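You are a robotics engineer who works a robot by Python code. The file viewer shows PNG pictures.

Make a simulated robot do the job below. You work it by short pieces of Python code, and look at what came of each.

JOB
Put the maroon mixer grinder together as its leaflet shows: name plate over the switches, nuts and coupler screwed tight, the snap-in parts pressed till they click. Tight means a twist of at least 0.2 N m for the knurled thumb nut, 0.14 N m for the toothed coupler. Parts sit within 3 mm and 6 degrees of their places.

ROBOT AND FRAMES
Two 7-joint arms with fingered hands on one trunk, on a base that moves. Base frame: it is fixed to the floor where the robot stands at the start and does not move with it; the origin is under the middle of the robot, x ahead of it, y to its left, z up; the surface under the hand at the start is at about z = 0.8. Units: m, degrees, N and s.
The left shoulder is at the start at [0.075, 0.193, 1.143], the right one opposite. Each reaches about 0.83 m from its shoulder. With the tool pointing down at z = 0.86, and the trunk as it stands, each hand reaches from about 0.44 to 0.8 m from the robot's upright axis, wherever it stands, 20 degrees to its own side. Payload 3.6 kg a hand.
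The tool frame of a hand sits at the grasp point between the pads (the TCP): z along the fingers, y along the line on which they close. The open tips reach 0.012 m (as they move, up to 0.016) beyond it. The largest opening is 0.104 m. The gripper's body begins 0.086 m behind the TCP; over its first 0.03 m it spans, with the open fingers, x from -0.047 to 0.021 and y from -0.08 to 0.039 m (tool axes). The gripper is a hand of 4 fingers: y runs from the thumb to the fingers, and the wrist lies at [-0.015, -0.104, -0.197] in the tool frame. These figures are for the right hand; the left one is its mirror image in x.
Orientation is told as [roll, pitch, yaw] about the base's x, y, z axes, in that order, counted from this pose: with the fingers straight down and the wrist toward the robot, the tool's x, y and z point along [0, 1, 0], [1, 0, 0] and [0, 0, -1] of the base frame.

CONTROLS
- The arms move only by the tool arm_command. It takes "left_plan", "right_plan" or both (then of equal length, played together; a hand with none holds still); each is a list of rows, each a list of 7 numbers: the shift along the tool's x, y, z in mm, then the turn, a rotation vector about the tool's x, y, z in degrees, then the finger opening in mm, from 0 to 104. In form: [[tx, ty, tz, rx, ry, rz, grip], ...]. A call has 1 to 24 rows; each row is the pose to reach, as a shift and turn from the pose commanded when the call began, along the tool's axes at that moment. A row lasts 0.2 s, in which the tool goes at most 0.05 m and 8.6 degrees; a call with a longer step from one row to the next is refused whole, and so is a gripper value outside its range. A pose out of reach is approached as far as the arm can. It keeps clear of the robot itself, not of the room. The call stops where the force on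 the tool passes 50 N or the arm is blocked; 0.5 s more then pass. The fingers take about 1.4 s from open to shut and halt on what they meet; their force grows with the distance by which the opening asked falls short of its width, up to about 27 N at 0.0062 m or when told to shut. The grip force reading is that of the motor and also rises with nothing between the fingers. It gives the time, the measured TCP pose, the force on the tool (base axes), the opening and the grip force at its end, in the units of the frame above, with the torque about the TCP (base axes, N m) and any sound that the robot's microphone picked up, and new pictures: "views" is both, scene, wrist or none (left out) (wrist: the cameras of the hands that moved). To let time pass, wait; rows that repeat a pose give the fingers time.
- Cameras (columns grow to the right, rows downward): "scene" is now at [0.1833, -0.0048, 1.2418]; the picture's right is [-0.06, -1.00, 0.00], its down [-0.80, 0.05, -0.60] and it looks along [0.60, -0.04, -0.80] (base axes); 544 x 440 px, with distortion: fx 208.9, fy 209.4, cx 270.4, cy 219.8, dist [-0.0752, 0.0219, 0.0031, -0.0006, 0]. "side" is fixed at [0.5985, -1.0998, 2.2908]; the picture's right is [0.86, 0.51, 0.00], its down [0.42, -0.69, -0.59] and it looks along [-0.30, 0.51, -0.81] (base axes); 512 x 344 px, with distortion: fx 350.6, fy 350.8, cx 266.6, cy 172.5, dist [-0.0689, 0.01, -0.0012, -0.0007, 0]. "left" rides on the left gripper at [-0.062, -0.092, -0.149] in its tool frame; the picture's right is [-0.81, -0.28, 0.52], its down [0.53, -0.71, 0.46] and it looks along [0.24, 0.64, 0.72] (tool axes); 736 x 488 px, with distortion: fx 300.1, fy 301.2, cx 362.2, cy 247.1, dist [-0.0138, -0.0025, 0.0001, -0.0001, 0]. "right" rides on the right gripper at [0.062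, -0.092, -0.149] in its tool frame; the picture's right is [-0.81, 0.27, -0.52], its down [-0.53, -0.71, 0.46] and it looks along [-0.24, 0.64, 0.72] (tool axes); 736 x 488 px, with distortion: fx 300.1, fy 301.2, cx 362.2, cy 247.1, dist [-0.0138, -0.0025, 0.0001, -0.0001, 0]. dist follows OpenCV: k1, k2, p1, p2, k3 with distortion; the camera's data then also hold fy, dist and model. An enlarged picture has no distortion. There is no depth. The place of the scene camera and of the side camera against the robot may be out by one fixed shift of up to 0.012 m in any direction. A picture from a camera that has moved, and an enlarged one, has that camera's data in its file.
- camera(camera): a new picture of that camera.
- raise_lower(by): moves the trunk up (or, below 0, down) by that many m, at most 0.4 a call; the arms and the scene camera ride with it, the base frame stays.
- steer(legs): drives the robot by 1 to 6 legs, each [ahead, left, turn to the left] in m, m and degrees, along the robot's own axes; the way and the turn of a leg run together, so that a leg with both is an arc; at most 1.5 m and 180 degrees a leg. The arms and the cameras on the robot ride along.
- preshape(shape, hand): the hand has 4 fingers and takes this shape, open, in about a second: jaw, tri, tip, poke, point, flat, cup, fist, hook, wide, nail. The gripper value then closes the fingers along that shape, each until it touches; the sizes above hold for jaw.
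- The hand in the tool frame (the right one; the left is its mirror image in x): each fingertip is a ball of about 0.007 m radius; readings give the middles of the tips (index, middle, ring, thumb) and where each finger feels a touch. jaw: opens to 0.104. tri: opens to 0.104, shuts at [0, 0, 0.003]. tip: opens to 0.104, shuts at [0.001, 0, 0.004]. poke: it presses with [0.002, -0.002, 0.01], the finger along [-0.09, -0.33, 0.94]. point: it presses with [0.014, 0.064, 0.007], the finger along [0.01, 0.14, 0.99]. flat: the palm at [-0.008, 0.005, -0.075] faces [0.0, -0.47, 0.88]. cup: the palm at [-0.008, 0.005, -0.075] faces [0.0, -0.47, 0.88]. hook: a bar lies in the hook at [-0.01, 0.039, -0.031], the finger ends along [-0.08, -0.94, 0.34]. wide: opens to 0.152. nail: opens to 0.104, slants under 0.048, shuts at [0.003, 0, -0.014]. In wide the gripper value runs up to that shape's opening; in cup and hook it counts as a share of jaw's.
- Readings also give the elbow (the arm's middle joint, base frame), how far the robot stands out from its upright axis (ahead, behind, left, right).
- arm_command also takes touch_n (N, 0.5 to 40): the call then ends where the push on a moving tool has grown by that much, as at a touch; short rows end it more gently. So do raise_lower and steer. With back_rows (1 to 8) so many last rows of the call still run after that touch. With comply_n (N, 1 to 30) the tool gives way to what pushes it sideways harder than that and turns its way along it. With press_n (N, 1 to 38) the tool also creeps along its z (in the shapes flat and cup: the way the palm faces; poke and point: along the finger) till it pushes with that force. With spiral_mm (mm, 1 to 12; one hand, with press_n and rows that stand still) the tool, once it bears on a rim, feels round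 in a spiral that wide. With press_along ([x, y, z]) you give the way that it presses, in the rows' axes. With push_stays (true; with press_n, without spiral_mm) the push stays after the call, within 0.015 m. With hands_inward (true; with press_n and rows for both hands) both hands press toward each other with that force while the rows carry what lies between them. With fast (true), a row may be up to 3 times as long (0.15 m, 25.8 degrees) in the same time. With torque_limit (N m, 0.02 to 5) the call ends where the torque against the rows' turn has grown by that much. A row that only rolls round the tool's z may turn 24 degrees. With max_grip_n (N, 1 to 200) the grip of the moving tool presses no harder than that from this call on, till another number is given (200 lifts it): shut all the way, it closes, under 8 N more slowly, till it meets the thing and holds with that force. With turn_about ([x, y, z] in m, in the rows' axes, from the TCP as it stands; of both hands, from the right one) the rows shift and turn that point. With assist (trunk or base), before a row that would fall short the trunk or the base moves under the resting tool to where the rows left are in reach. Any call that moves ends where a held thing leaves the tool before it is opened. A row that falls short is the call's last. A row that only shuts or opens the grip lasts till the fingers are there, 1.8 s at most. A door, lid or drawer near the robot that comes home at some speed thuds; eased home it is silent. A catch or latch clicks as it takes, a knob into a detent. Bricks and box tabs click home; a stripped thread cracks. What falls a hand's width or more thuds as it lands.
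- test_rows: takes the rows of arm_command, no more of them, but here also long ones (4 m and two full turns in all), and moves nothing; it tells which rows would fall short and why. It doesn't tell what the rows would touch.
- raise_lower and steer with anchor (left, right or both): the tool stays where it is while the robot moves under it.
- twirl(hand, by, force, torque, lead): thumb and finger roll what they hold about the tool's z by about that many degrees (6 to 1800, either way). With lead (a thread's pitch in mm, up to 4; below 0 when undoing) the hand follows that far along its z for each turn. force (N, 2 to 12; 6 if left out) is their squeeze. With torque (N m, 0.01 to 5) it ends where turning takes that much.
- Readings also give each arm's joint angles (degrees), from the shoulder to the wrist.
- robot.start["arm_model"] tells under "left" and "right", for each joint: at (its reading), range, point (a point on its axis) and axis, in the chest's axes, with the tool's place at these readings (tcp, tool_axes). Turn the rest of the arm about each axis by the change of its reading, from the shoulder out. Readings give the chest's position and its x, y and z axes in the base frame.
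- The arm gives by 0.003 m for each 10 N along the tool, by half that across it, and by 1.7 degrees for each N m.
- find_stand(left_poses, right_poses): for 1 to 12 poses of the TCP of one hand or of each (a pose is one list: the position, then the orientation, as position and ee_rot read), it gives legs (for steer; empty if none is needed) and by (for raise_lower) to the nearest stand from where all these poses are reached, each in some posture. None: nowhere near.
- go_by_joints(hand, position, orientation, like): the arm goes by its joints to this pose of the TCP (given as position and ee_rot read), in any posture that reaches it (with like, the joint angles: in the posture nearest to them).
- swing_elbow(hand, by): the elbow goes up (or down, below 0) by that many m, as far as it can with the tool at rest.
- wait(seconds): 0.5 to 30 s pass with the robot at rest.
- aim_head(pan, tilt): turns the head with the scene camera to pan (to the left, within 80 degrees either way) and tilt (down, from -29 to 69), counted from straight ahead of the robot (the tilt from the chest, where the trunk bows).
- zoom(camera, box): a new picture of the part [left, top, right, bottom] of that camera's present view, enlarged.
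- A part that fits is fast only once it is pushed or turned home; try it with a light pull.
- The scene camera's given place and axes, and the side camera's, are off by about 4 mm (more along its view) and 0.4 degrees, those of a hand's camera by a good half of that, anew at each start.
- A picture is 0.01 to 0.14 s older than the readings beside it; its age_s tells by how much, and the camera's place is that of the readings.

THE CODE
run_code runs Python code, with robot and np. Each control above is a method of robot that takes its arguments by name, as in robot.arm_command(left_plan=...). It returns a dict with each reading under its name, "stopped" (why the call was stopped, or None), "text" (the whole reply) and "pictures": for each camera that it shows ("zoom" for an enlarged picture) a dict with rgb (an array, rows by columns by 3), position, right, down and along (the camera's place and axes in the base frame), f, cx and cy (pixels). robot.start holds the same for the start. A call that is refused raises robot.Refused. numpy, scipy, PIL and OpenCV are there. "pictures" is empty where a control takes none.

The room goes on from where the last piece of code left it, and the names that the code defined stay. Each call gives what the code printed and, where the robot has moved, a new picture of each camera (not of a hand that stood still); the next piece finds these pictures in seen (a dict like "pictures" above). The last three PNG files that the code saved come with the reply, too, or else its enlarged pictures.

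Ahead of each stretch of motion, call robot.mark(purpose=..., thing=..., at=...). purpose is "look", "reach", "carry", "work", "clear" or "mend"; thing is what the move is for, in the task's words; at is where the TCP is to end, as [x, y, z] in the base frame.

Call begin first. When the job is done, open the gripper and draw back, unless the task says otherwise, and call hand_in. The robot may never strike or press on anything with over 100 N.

Request:
begin()

```text
The code runs in /workdir/runs/start0.
time_s: 0.0
left_position: [0.5655, 0.1381, 1.0219]
left_ee_rot: [0.0, -0.1, 0.1]
left_wrist_force: [0.4, 0.6, 0.5]
left_ft_torque: [0.01, -0.04, 0.02]
left_width: 0.1037
left_grip_force: 0.1
left_shape: jaw
left_fingertips: [[-0.0064, 0.0577, 0.0033], [0.0111, 0.0593, 0.0034], [0.0279, 0.0597, -0.0004], [-0.0002, -0.0586, 0.0011]]
left_joint angles: [85.8, 21.2, -26.1, 109.4, 29.8, -115.1, 34.1]
left_elbow: [0.3351, 0.2954, 0.9989]
right_position: [0.488, -0.2683, 1.0706]
right_ee_rot: [0.0, -0.1, -0.1]
right_wrist_force: [-0.3, -0.2, 0.0]
right_ft_torque: [-0.02, 0.02, -0.01]
right_width: 0.1037
right_grip_force: 0.1
right_shape: jaw
right_fingertips: [[0.0063, 0.0575, 0.0034], [-0.0101, 0.059, 0.0034], [-0.029, 0.0592, 0.0001], [0.0002, -0.0592, 0.0015]]
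right_joint angles: [92.5, 60.2, -29.6, 121.5, -113.5, 102.9, -137.2]
right_elbow: [0.234, -0.4577, 1.0879]
trunk travel left (down, up): [-0.377, 0.16]
robot x, y, heading: [0.0018, 0.0004, -0.0]
stands out: [0.641, 0.265, 0.363, 0.535]
chest position: [0.0573, 0.0007, 1.1532]
chest axes: [[0.8663, 0.0, -0.4996], [0.0, 1.0, 0.0], [0.4996, 0.0, 0.8663]]
head pan, tilt: [-3.4, 53.0]
at 0 s; pictures: scene, right, left, side
```

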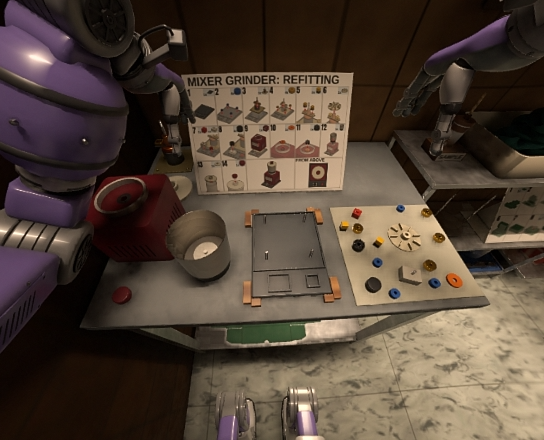

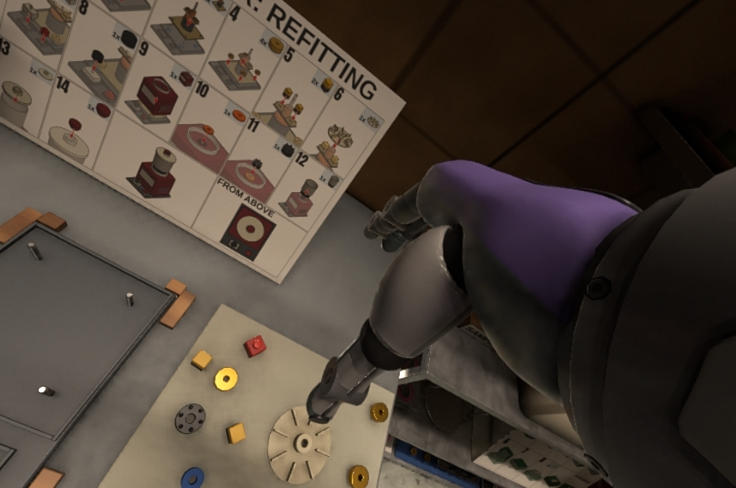

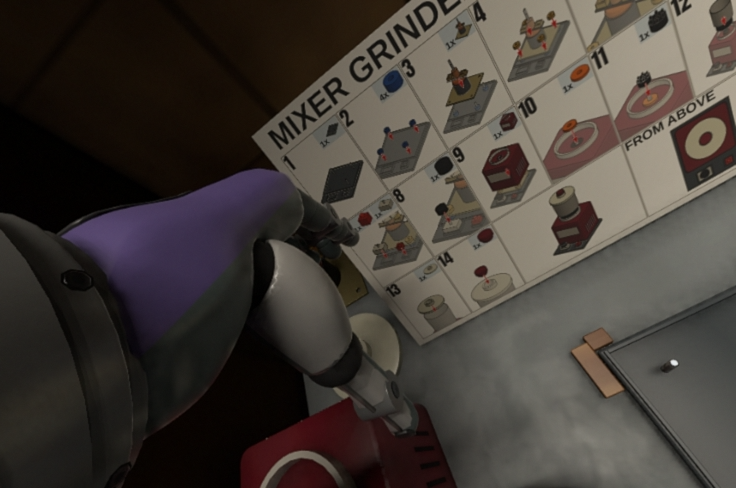

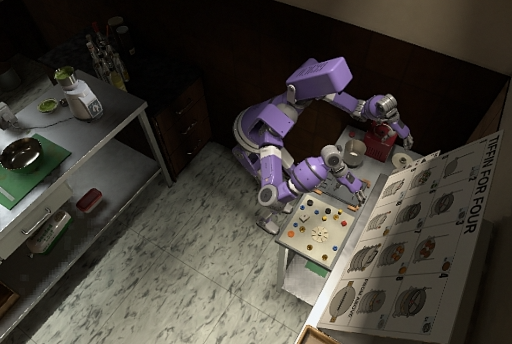

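```python
import numpy as np, cv2, os
from PIL import Image
print(robot.start.keys())
print(robot.start['arm_model'])
for k,p in robot.start['pictures'].items():
    print(k,{a:(b if a!='rgb' else b.shape) for a,b in p.items()})
def save(p,name,scale=1):
    im=p['rgb'] if isinstance(p,dict) else p
    if scale!=1: im=cv2.resize(im,None,fx=scale,fy=scale,interpolation=cv2.INTER_CUBIC)
    Image.fromarray(im).save(name)
z=robot.zoom(camera='scene',box=[180,65,360,200])
print(z['text'])
p=z['pictures']['zoom']
print({a:(b if a!='rgb' else b.shape) for a,b in p.items()})
save(p,'leaf.png')
```

```text
dict_keys(['stopped', 'text', 'time_s', 'left_position', 'left_ee_rot', 'left_wrist_force', 'left_ft_torque', 'left_width', 'left_grip_force', 'left_shape', 'left_fingertips', 'left_joint angles', 'left_elbow', 'right_position', 'right_ee_rot', 'right_wrist_force', 'right_ft_torque', 'right_width', 'right_grip_force', 'right_shape', 'right_fingertips', 'right_joint angles', 'right_elbow', 'trunk travel left (down, up)', 'robot x, y, heading', 'stands out', 'chest position', 'chest axes', 'head pan, tilt', 'pictures', 'arm_model'])
{'left': {'at': [85.84, 21.21, -26.13, 109.35, 29.78, -115.1, 34.06], 'range': [[-66.0, 170.0], [-23.0, 147.0], [-147.0, 147.0], [2.0, 144.0], [-164.0, 164.0], [-115.0, 115.0], [-172.0, 172.0]], 'point': [[0.02, 0.1246, 0.0], [0.02, 0.1926, 0.0], [0.107, 0.2265, -0.0063], [0.3166, 0.2935, 0.0047], [0.3355, 0.2527, 0.0903], [0.3165, 0.1534, 0.258], [0.3671, 0.1534, 0.2365]], 'axis': [[0.0, -1.0, 0.0], [0.0725, 0.0, 0.9974], [-0.9298, -0.3618, 0.0676], [0.292, -0.837, -0.4628], [0.0967, 0.5073, -0.8563], [-0.2192, -0.8284, -0.5155], [-0.9202, 0.0, 0.3914]], 'slides': [False, False, False, False, False, False, False], 'tcp': [0.5055, 0.1384, 0.1393], 'tool_axes':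 [[0.0, 1.0, 0.0], [0.8664, 0.0, 0.4994], [0.4994, 0.0, -0.8664]]}, 'right': {'at': [92.47, 60.22, -29.6, 121.52, -113.53, 102.91, -137.16], 'range': [[-66.0, 170.0], [-23.0, 147.0], [-147.0, 147.0], [2.0, 144.0], [-164.0, 164.0], [-115.0, 115.0], [-172.0, 172.0]], 'point': [[0.02, -0.1246, 0.0], [0.02, -0.1926, 0.0], [0.0665, -0.2738, 0.002], [0.1862, -0.4562, 0.0326], [0.2113, -0.413, 0.1153], [0.2257, -0.2832, 0.2612], [0.2764, -0.2832, 0.2397]], 'axis': [[0.0, -1.0, 0.0], [0.0431, 0.0, -0.9991], [0.4963, -0.8679, 0.0214], [-0.7753, -0.4319, 0.4609], [0.0736, 0.6629, 0.7451], [-0.2657, 0.7331, -0.626], [0.9205, -0.0001, -0.3908]], 'slides': [False, False, False, False, False, False, False], 'tcp': [0.4148, -0.2682, 0.1426], 'tool_axes': [[0.0, 1.0, -0.0002], [0.8661, 0.0001, 0.4999], [0.4999, -0.0002, -0.8661]]}}
scene {'position': array([ 0.1833, -0.0048,  1.2418]), 'right': array([-0.0585, -0.9983,  0.    ]), 'down': array([-0.7977,  0.0468, -0.6013]), 'along': array([ 0.6003, -0.0352, -0.799 ]), 'f': 208.9, 'cx': 270.4, 'cy': 219.8, 'fy': 209.4, 'dist': array([-0.0752,  0.0219,  0.0031, -0.0006,  0.    ]), 'model': 'radial', 'age_s': 0.018, 'rgb': (440, 544, 3)}
right {'position': array([ 0.3948, -0.2073,  1.2195]), 'right': array([ 0.2739, -0.8108,  0.5173]), 'down': array([-0.7136, -0.5319, -0.4559]), 'along': array([ 0.6448, -0.2443, -0.7243]), 'f': 300.1, 'cx': 362.2, 'cy': 247.1, 'fy': 301.2, 'dist': array([-0.0138, -0.0025,  0.0001, -0.0001,  0.    ]), 'model': 'radial', 'age_s': 0.047, 'rgb': (488, 736, 3)}
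left {'position': array([0.4724, 0.0764, 1.1714]), 'right': array([-0.2754, -0.8094, -0.5187]), 'down': array([-0.7138,  0.5336, -0.4537]), 'along': array([ 0.644 ,  0.2453, -0.7246]), 'f': 300.1, 'cx': 362.2, 'cy': 247.1, 'fy': 301.2, 'dist': array([-0.0138, -0.0025,  0.0001, -0.0001,  0.    ]), 'model': 'radial', 'age_s': 0.025, 'rgb': (488, 736, 3)}
side {'position': array([ 0.5985, -1.0998,  2.2908]), 'right': array([0.8574, 0.5146, 0.    ]), 'down': array([ 0.4159, -0.693 , -0.5889]), 'along': array([-0.303 ,  0.505 , -0.8082]), 'f': 350.6, 'cx': 266.6, 'cy': 172.5, 'fy': 350.8, 'dist': array([-0.0689,  0.01  , -0.0012, -0.0007,  0.    ]), 'model': 'radial', 'age_s': 0.096, 'rgb': (344, 512, 3)}
2.87 times; it has an f, cx and cy of its own
{'position': array([ 0.1833, -0.0048,  1.2418]), 'right': array([-0.0585, -0.9983,  0.    ]), 'down': array([-0.7977,  0.0468, -0.6013]), 'along': array([ 0.6003, -0.0352, -0.799 ]), 'f': 598.7, 'cx': 272.6, 'cy': 483.3, 'age_s': 0.018, 'rgb': (442, 544, 3)}
at 0 s; pictures: leaf.png
```

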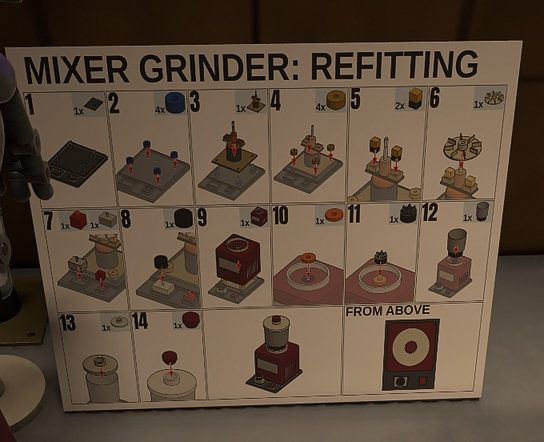

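```python
def Z(cam,box,name=None,scale=2,gain=1.0):
    z=robot.zoom(camera=cam,box=box)
    p=z['pictures']['zoom']
    if name:
        im=p['rgb']
        if gain!=1: im=np.clip(im.astype(float)*gain,0,255).astype(np.uint8)
        save(im,name,scale)
    return p
Z('scene',[185,85,270,135],'a.png',2,1.4)
Z('scene',[265,85,355,135],'b.png',2,1.4)
Z('scene',[190,120,275,195],'c.png',2,1.4)
```

```text
at 0 s; pictures: a.png, b.png, c.png
```

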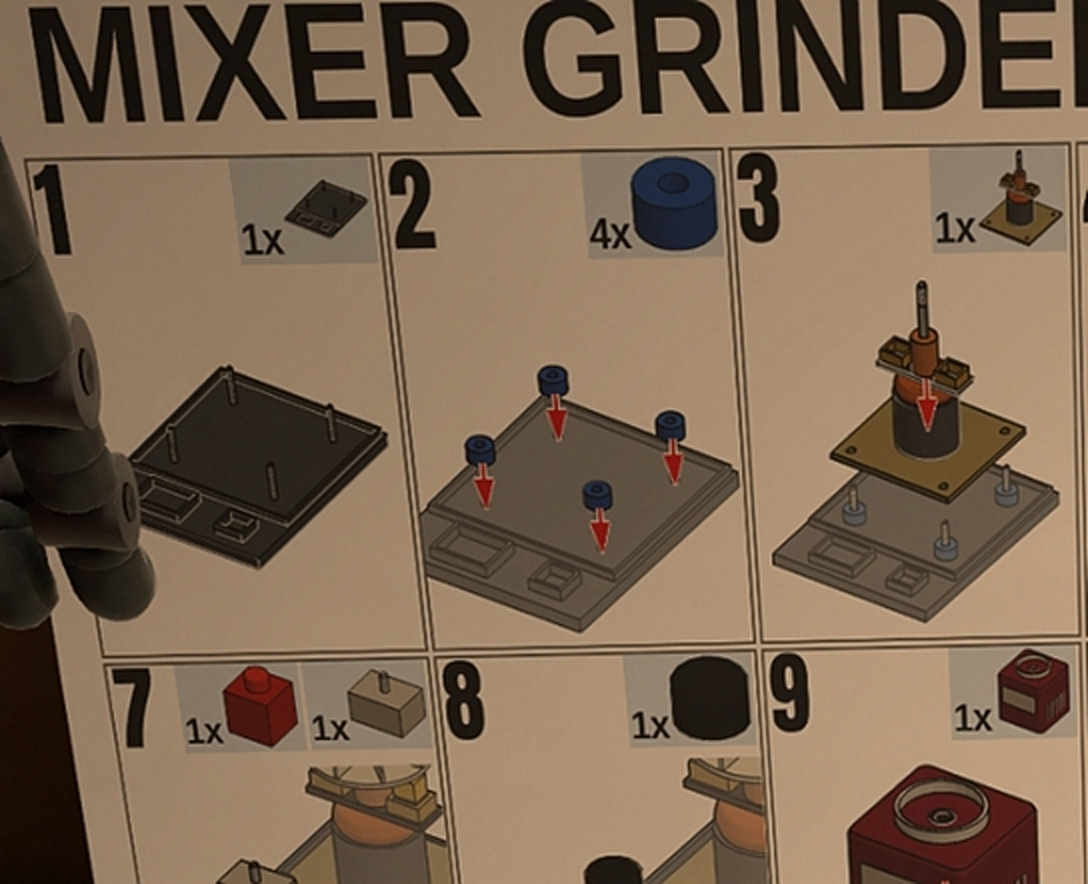

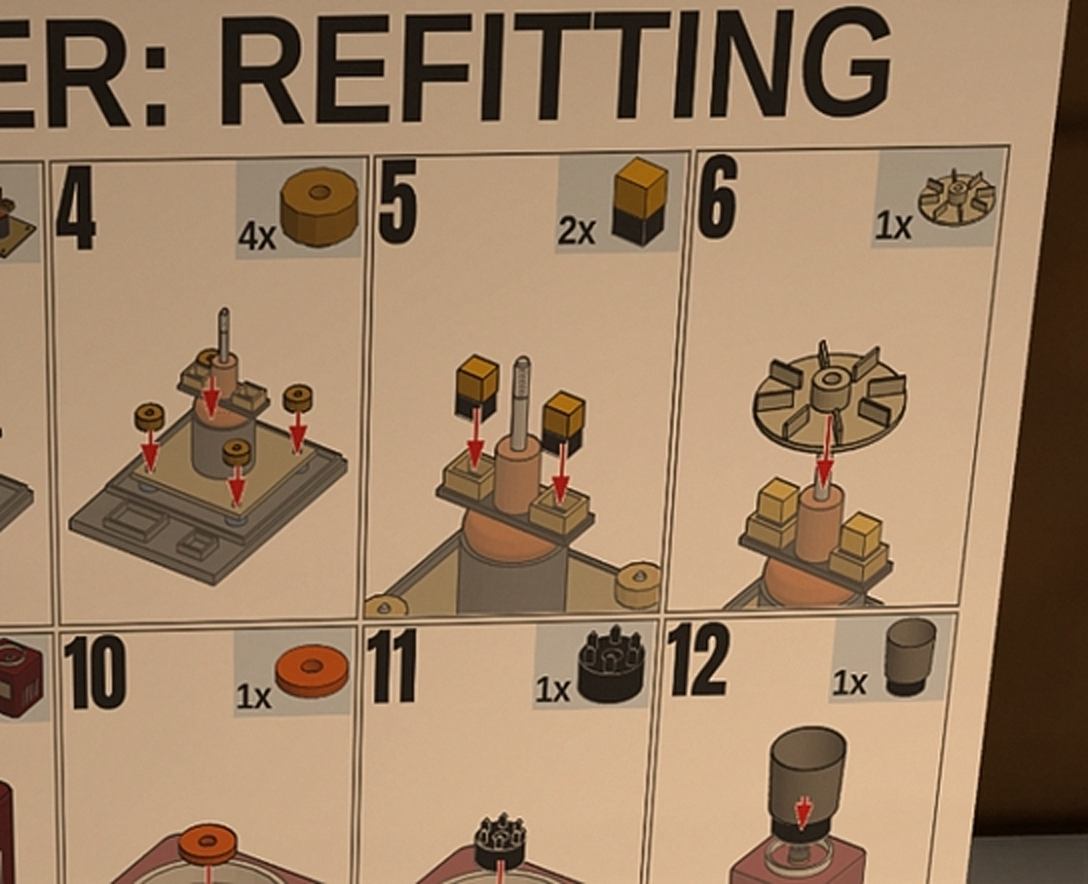

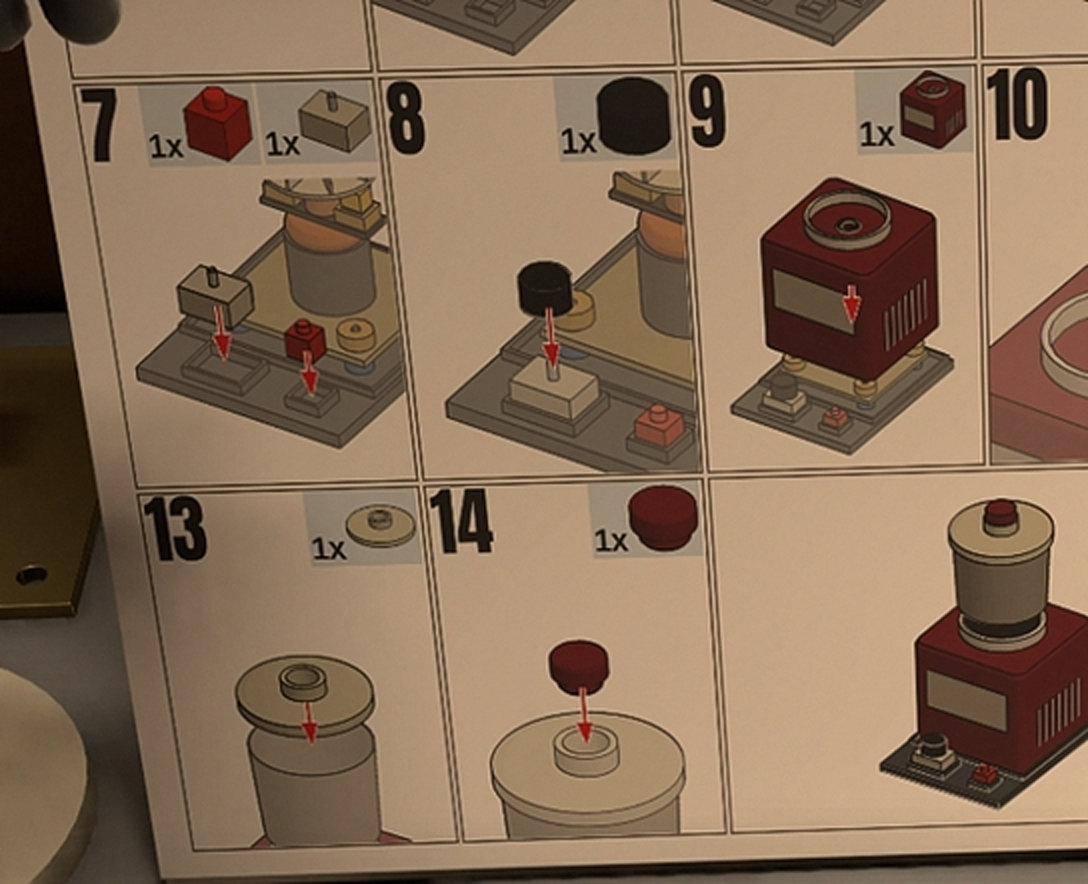

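```python
Z('scene',[265,120,350,195],'a.png',2,1.4)
Z('scene',[325,195,480,315],'b.png',2,1.3)
Z('scene',[230,195,350,315],'c.png',2,1.3)
```

```text
at 0 s; pictures: a.png, b.png, c.png
```

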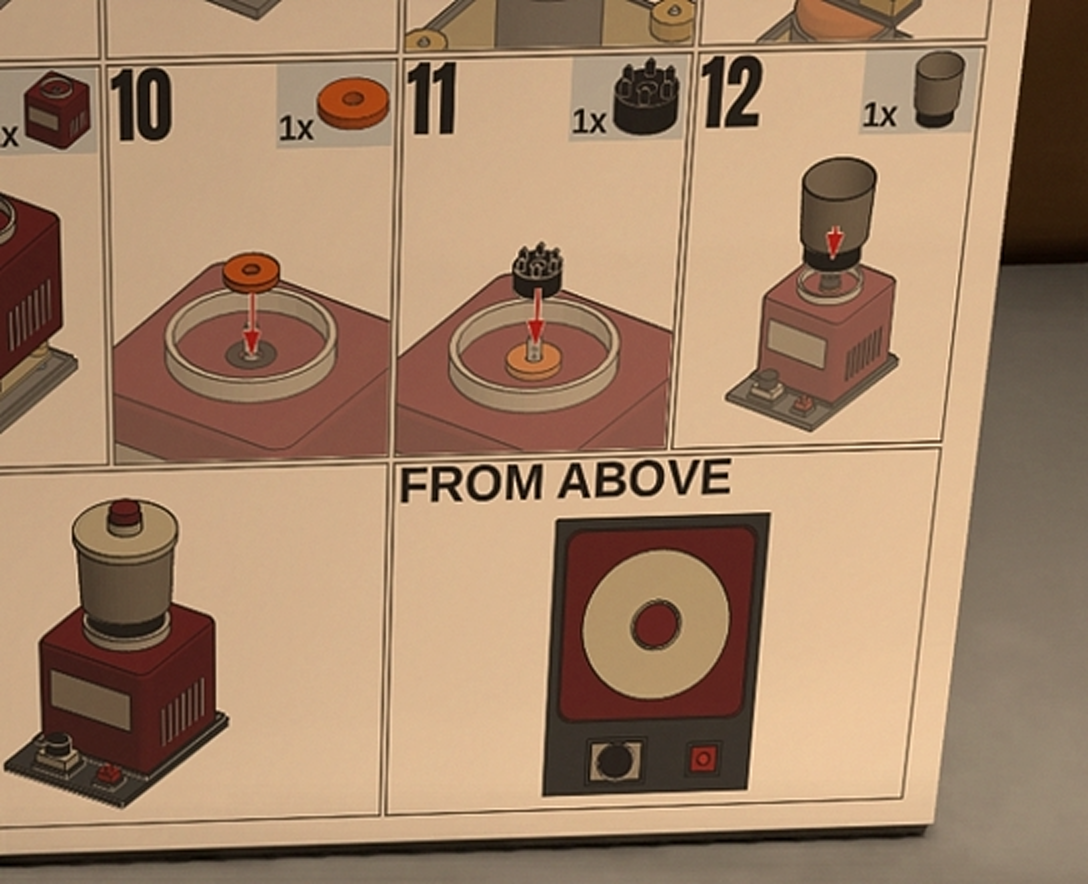

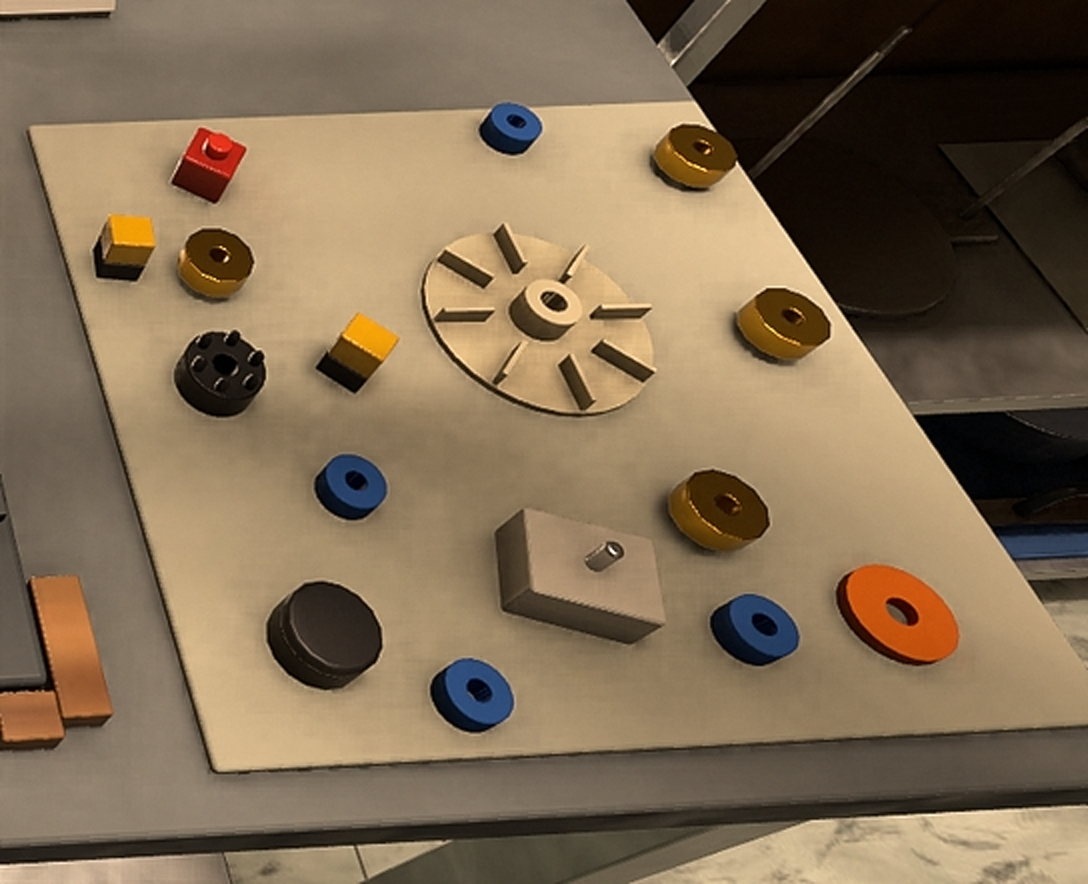

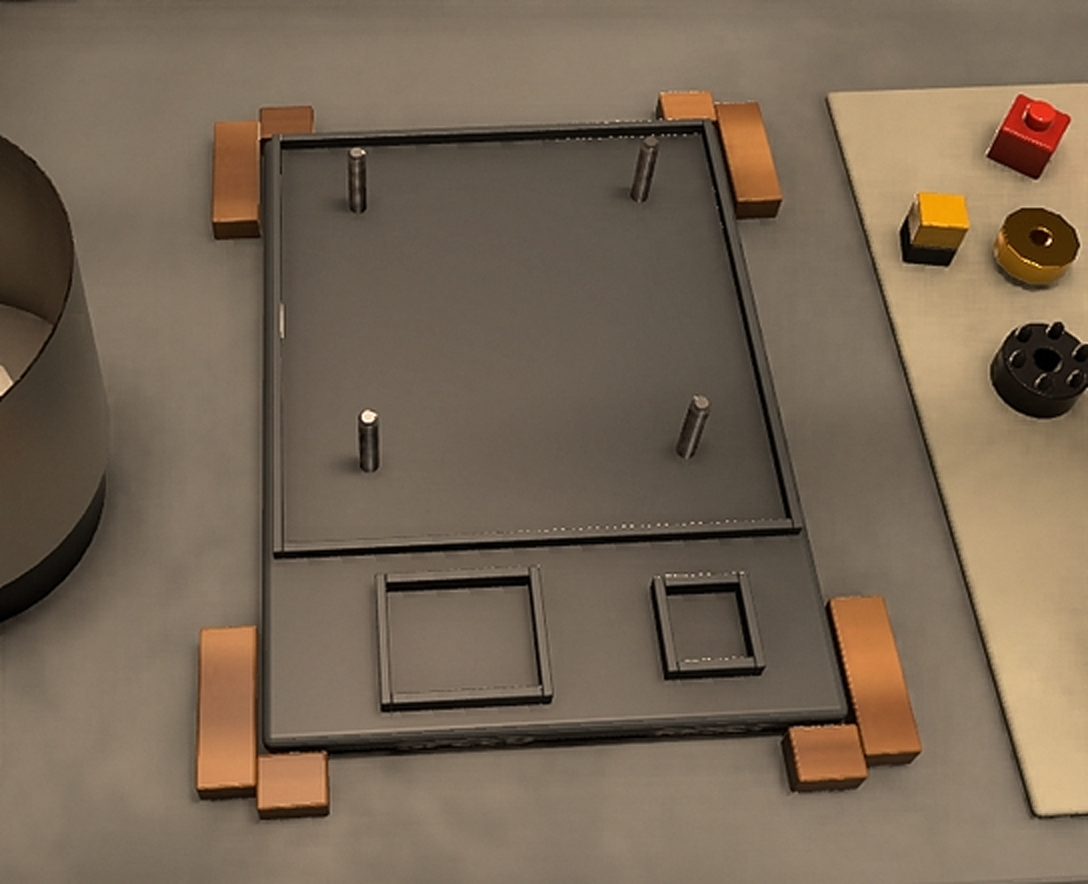

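```python
Z('scene',[80,165,240,315],'a.png',2,1.4)
Z('scene',[130,125,215,205],'b.png',2,1.8)
Z('side',[270,110,440,280],'c.png',2,1.4)
```

```text
at 0 s; pictures: a.png, b.png, c.png
```

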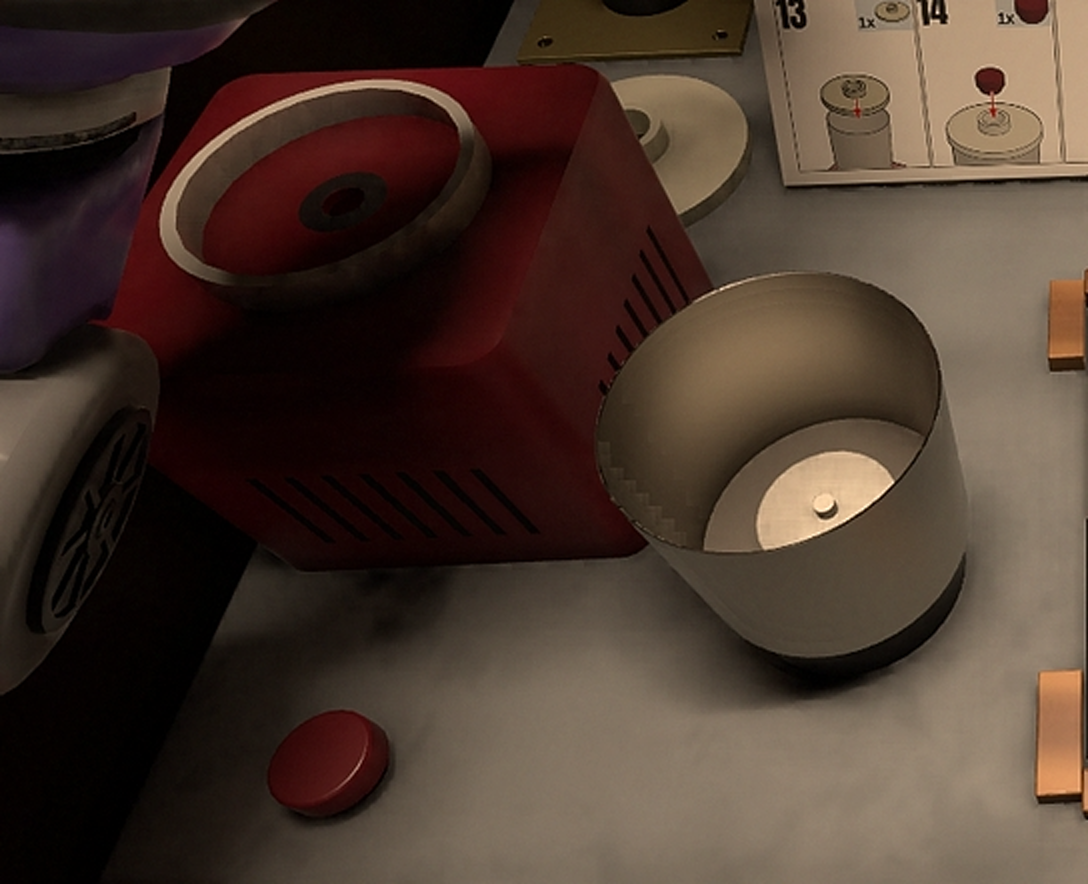

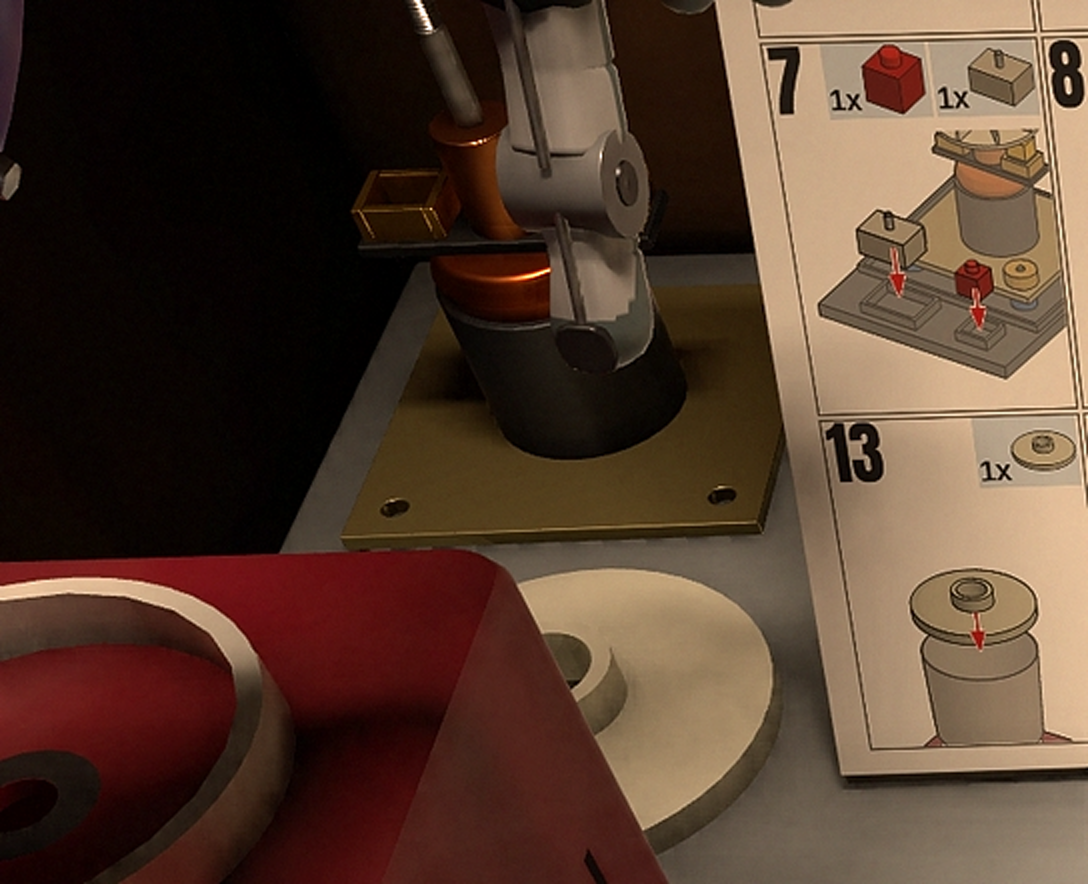

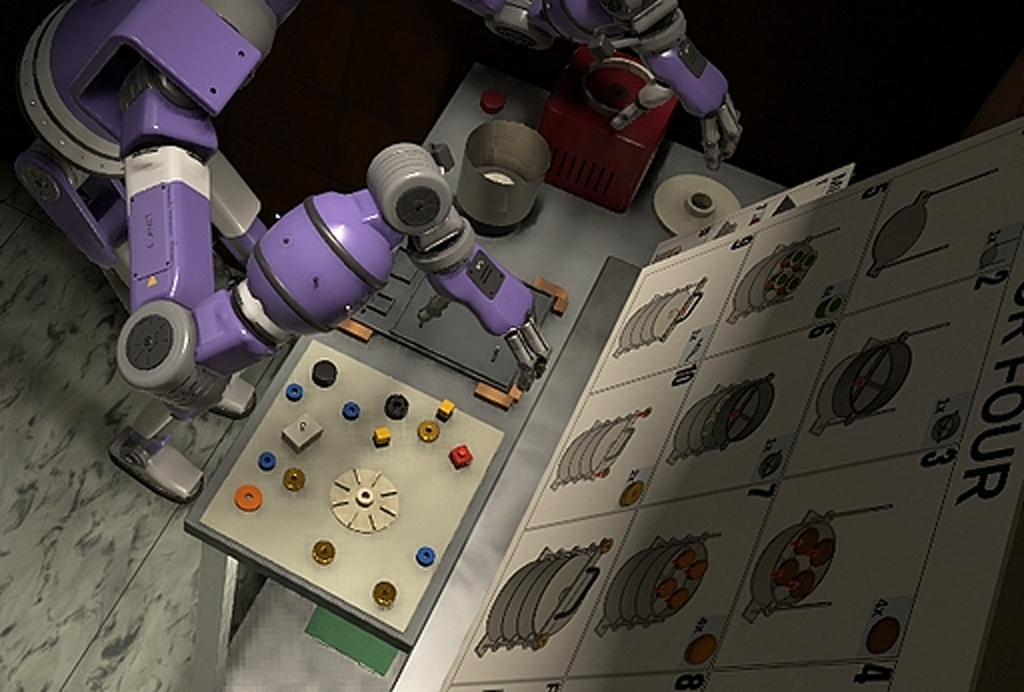

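```python
from scipy.spatial.transform import Rotation as Rot
from scipy.optimize import least_squares
def camR(p):
    R=np.array([p['right'],p['down'],p['along']],float)
    u,s,vt=np.linalg.svd(R); return u@vt
def Kof(p): return np.array([[p['f'],0,p['cx']],[0,p.get('fy',p['f']),p['cy']],[0,0,1.]])
def Dof(p): return np.array(p.get('dist',np.zeros(5)),float)
def ray(p,u,v):
    n=cv2.undistortPoints(np.array([[[u,v]]],float),Kof(p),Dof(p))[0,0]
    d=camR(p).T@np.array([n[0],n[1],1.]); return d/np.linalg.norm(d)
def hit(p,u,v,z):
    d=ray(p,u,v); o=np.array(p['position']); return o+d*(z-o[2])/d[2]
def proj(p,X):
    X=np.atleast_2d(np.array(X,float)); Y=(X-np.array(p['position']))@camR(p).T
    uv,_=cv2.projectPoints(Y,np.zeros(3),np.zeros(3),Kof(p),Dof(p)); return uv[:,0,:]
def tri(obs):
    A=np.zeros((3,3)); b=np.zeros(3)
    for p,u,v in obs:
        d=ray(p,u,v); M=np.eye(3)-np.outer(d,d); A+=M; b+=M@np.array(p['position'])
    X=np.linalg.solve(A,b)
    res=[np.linalg.norm(np.cross(X-np.array(p['position']),ray(p,u,v))) for p,u,v in obs]
    return X,np.round(np.array(res)*1000,1)
np.set_printoptions(precision=4,suppress=True,linewidth=150)
S0=robot.start['pictures']
zr=Z('right',[0,190,210,488],'a.png',1.5,1.4)
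zr2=Z('right',[140,300,410,488],'b.png',1.5,1.4)
zl=Z('left',[540,270,736,488],'c.png',1.5,1.4)
for p in (zr,zr2,zl): print(p['rgb'].shape,p['f'],p['cx'],p['cy'],p['along'])
```

```text
(486, 736, 3) 471.4 620.5 91.9 [ 0.6448 -0.2443 -0.7243]
(486, 736, 3) 759.2 593.7 -133.5 [ 0.6448 -0.2443 -0.7243]
(486, 736, 3) 637.1 -103.1 -48.8 [ 0.644   0.2453 -0.7246]
at 0 s; pictures: a.png, b.png, c.png
```

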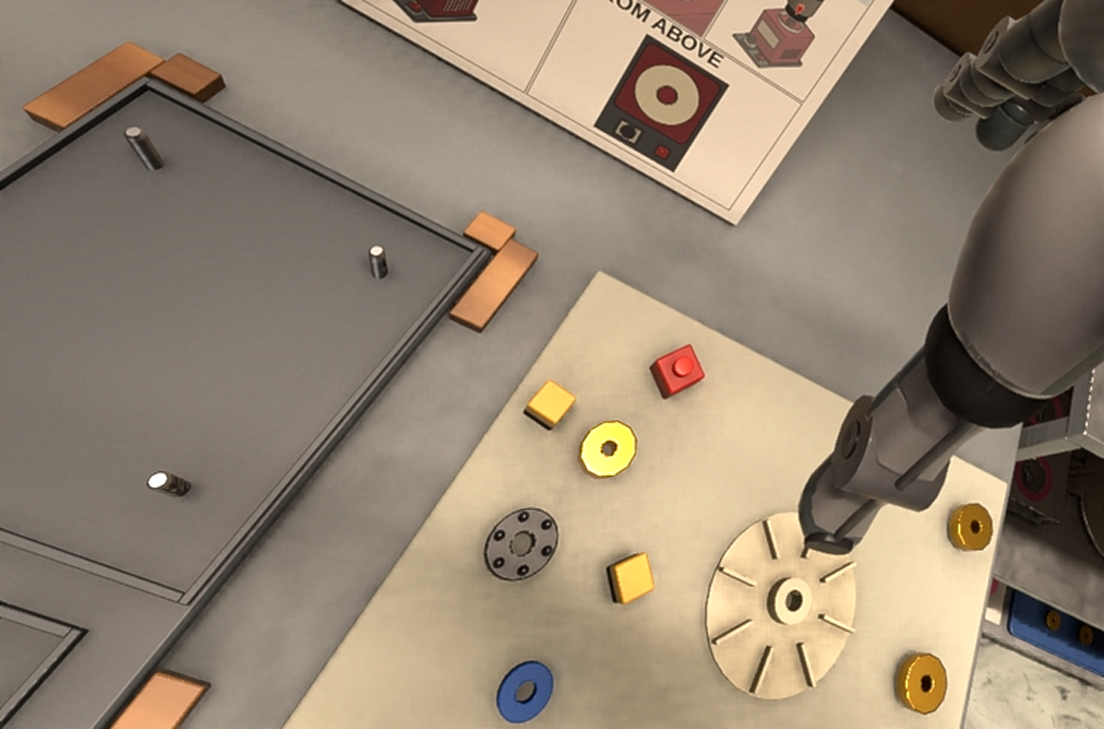

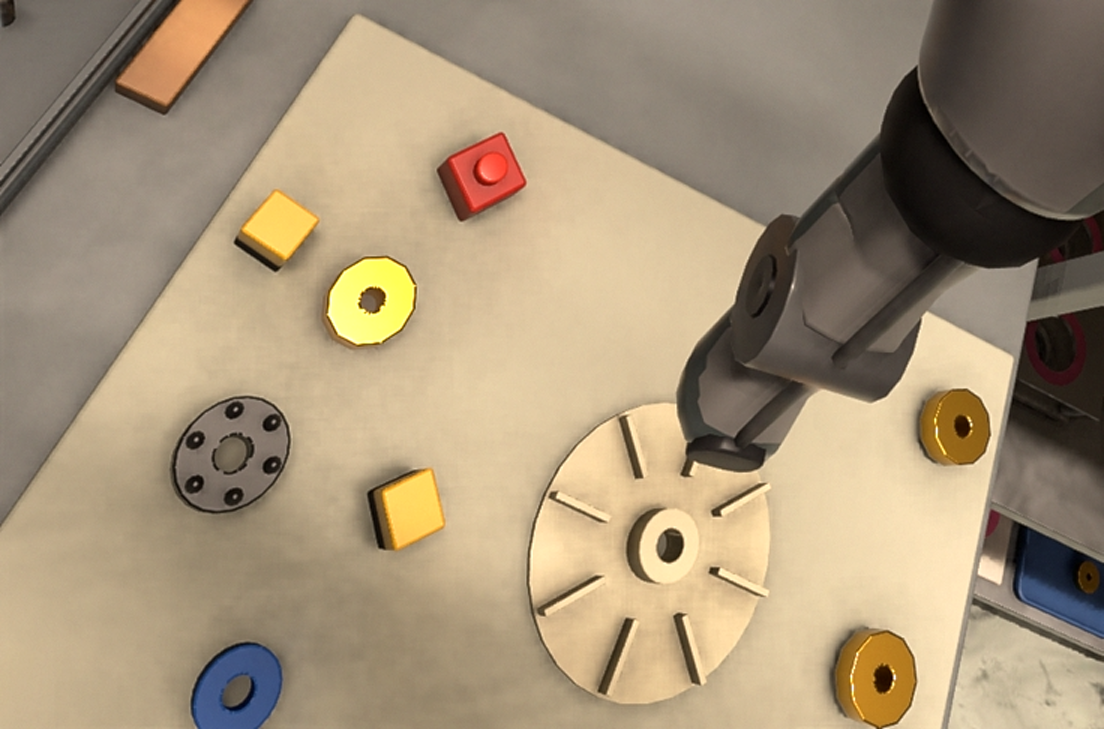

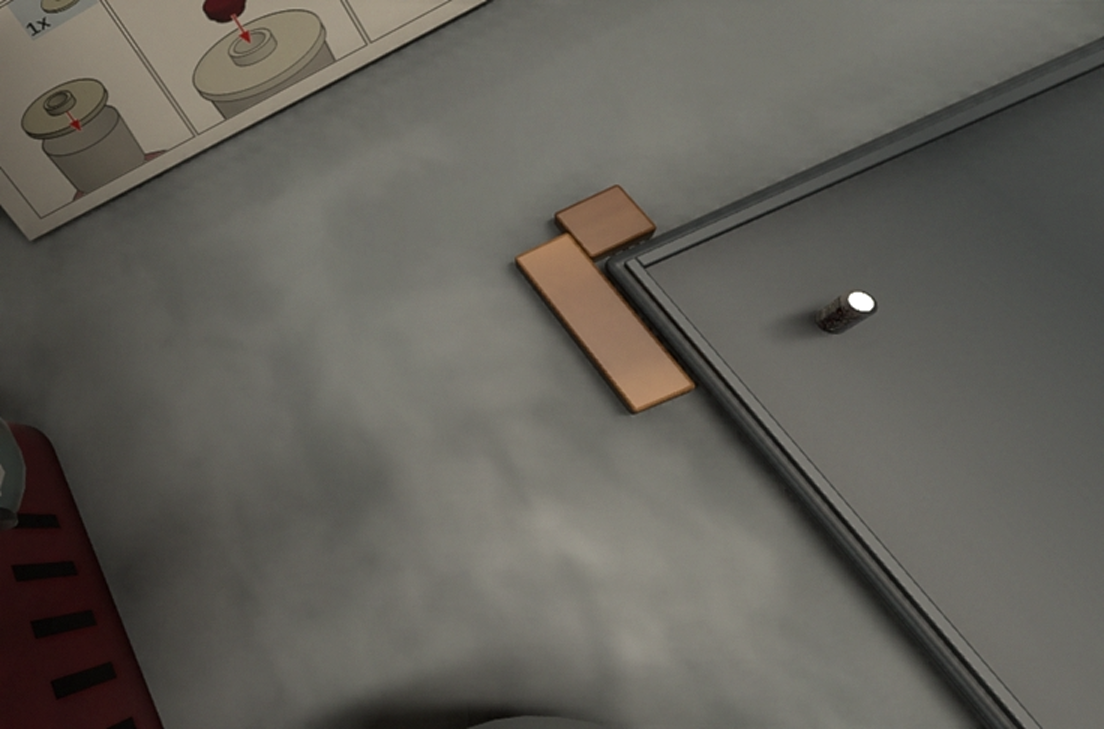

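```python
def scaled(p,s):
    q=dict(p); q['rgb']=cv2.resize(p['rgb'],None,fx=s,fy=s,interpolation=cv2.INTER_CUBIC)
    q['f']=p['f']*s; q['fy']=p.get('fy',p['f'])*s; q['cx']=(p['cx']+.5)*s-.5; q['cy']=(p['cy']+.5)*s-.5
    return q
def show(q,name,gain=1.0,gamma=1.0):
    im=q['rgb'] if isinstance(q,dict) else q
    im=np.clip(255*((im.astype(float)*gain/255)**gamma),0,255).astype(np.uint8)
    Image.fromarray(im).save(name)
def Z(cam,box,name=None,s=2,gain=1.0,gamma=1.0):
    z=robot.zoom(camera=cam,box=[int(round(b)) for b in box])
    q=scaled(z['pictures']['zoom'],s)
    if name: show(q,name,gain,gamma)
    return q
zr=scaled(zr,1.5); zr2=scaled(zr2,1.5); zl=scaled(zl,1.5)
zs_mat=Z('scene',[325,195,480,315]); zs_base=Z('scene',[230,195,350,315]); zs_left=Z('scene',[80,165,240,315]); zs_mot=Z('scene',[130,125,215,205])
zd_mat=Z('side',[275,185,365,275],'a.png',2,1.3)
zd_left=Z('side',[335,115,425,185],'b.png',2,1.6,0.8)
zd_base=Z('side',[305,160,385,215],'c.png',2,1.6,0.8)
```

```text
at 0 s; pictures: a.png, b.png, c.png
```

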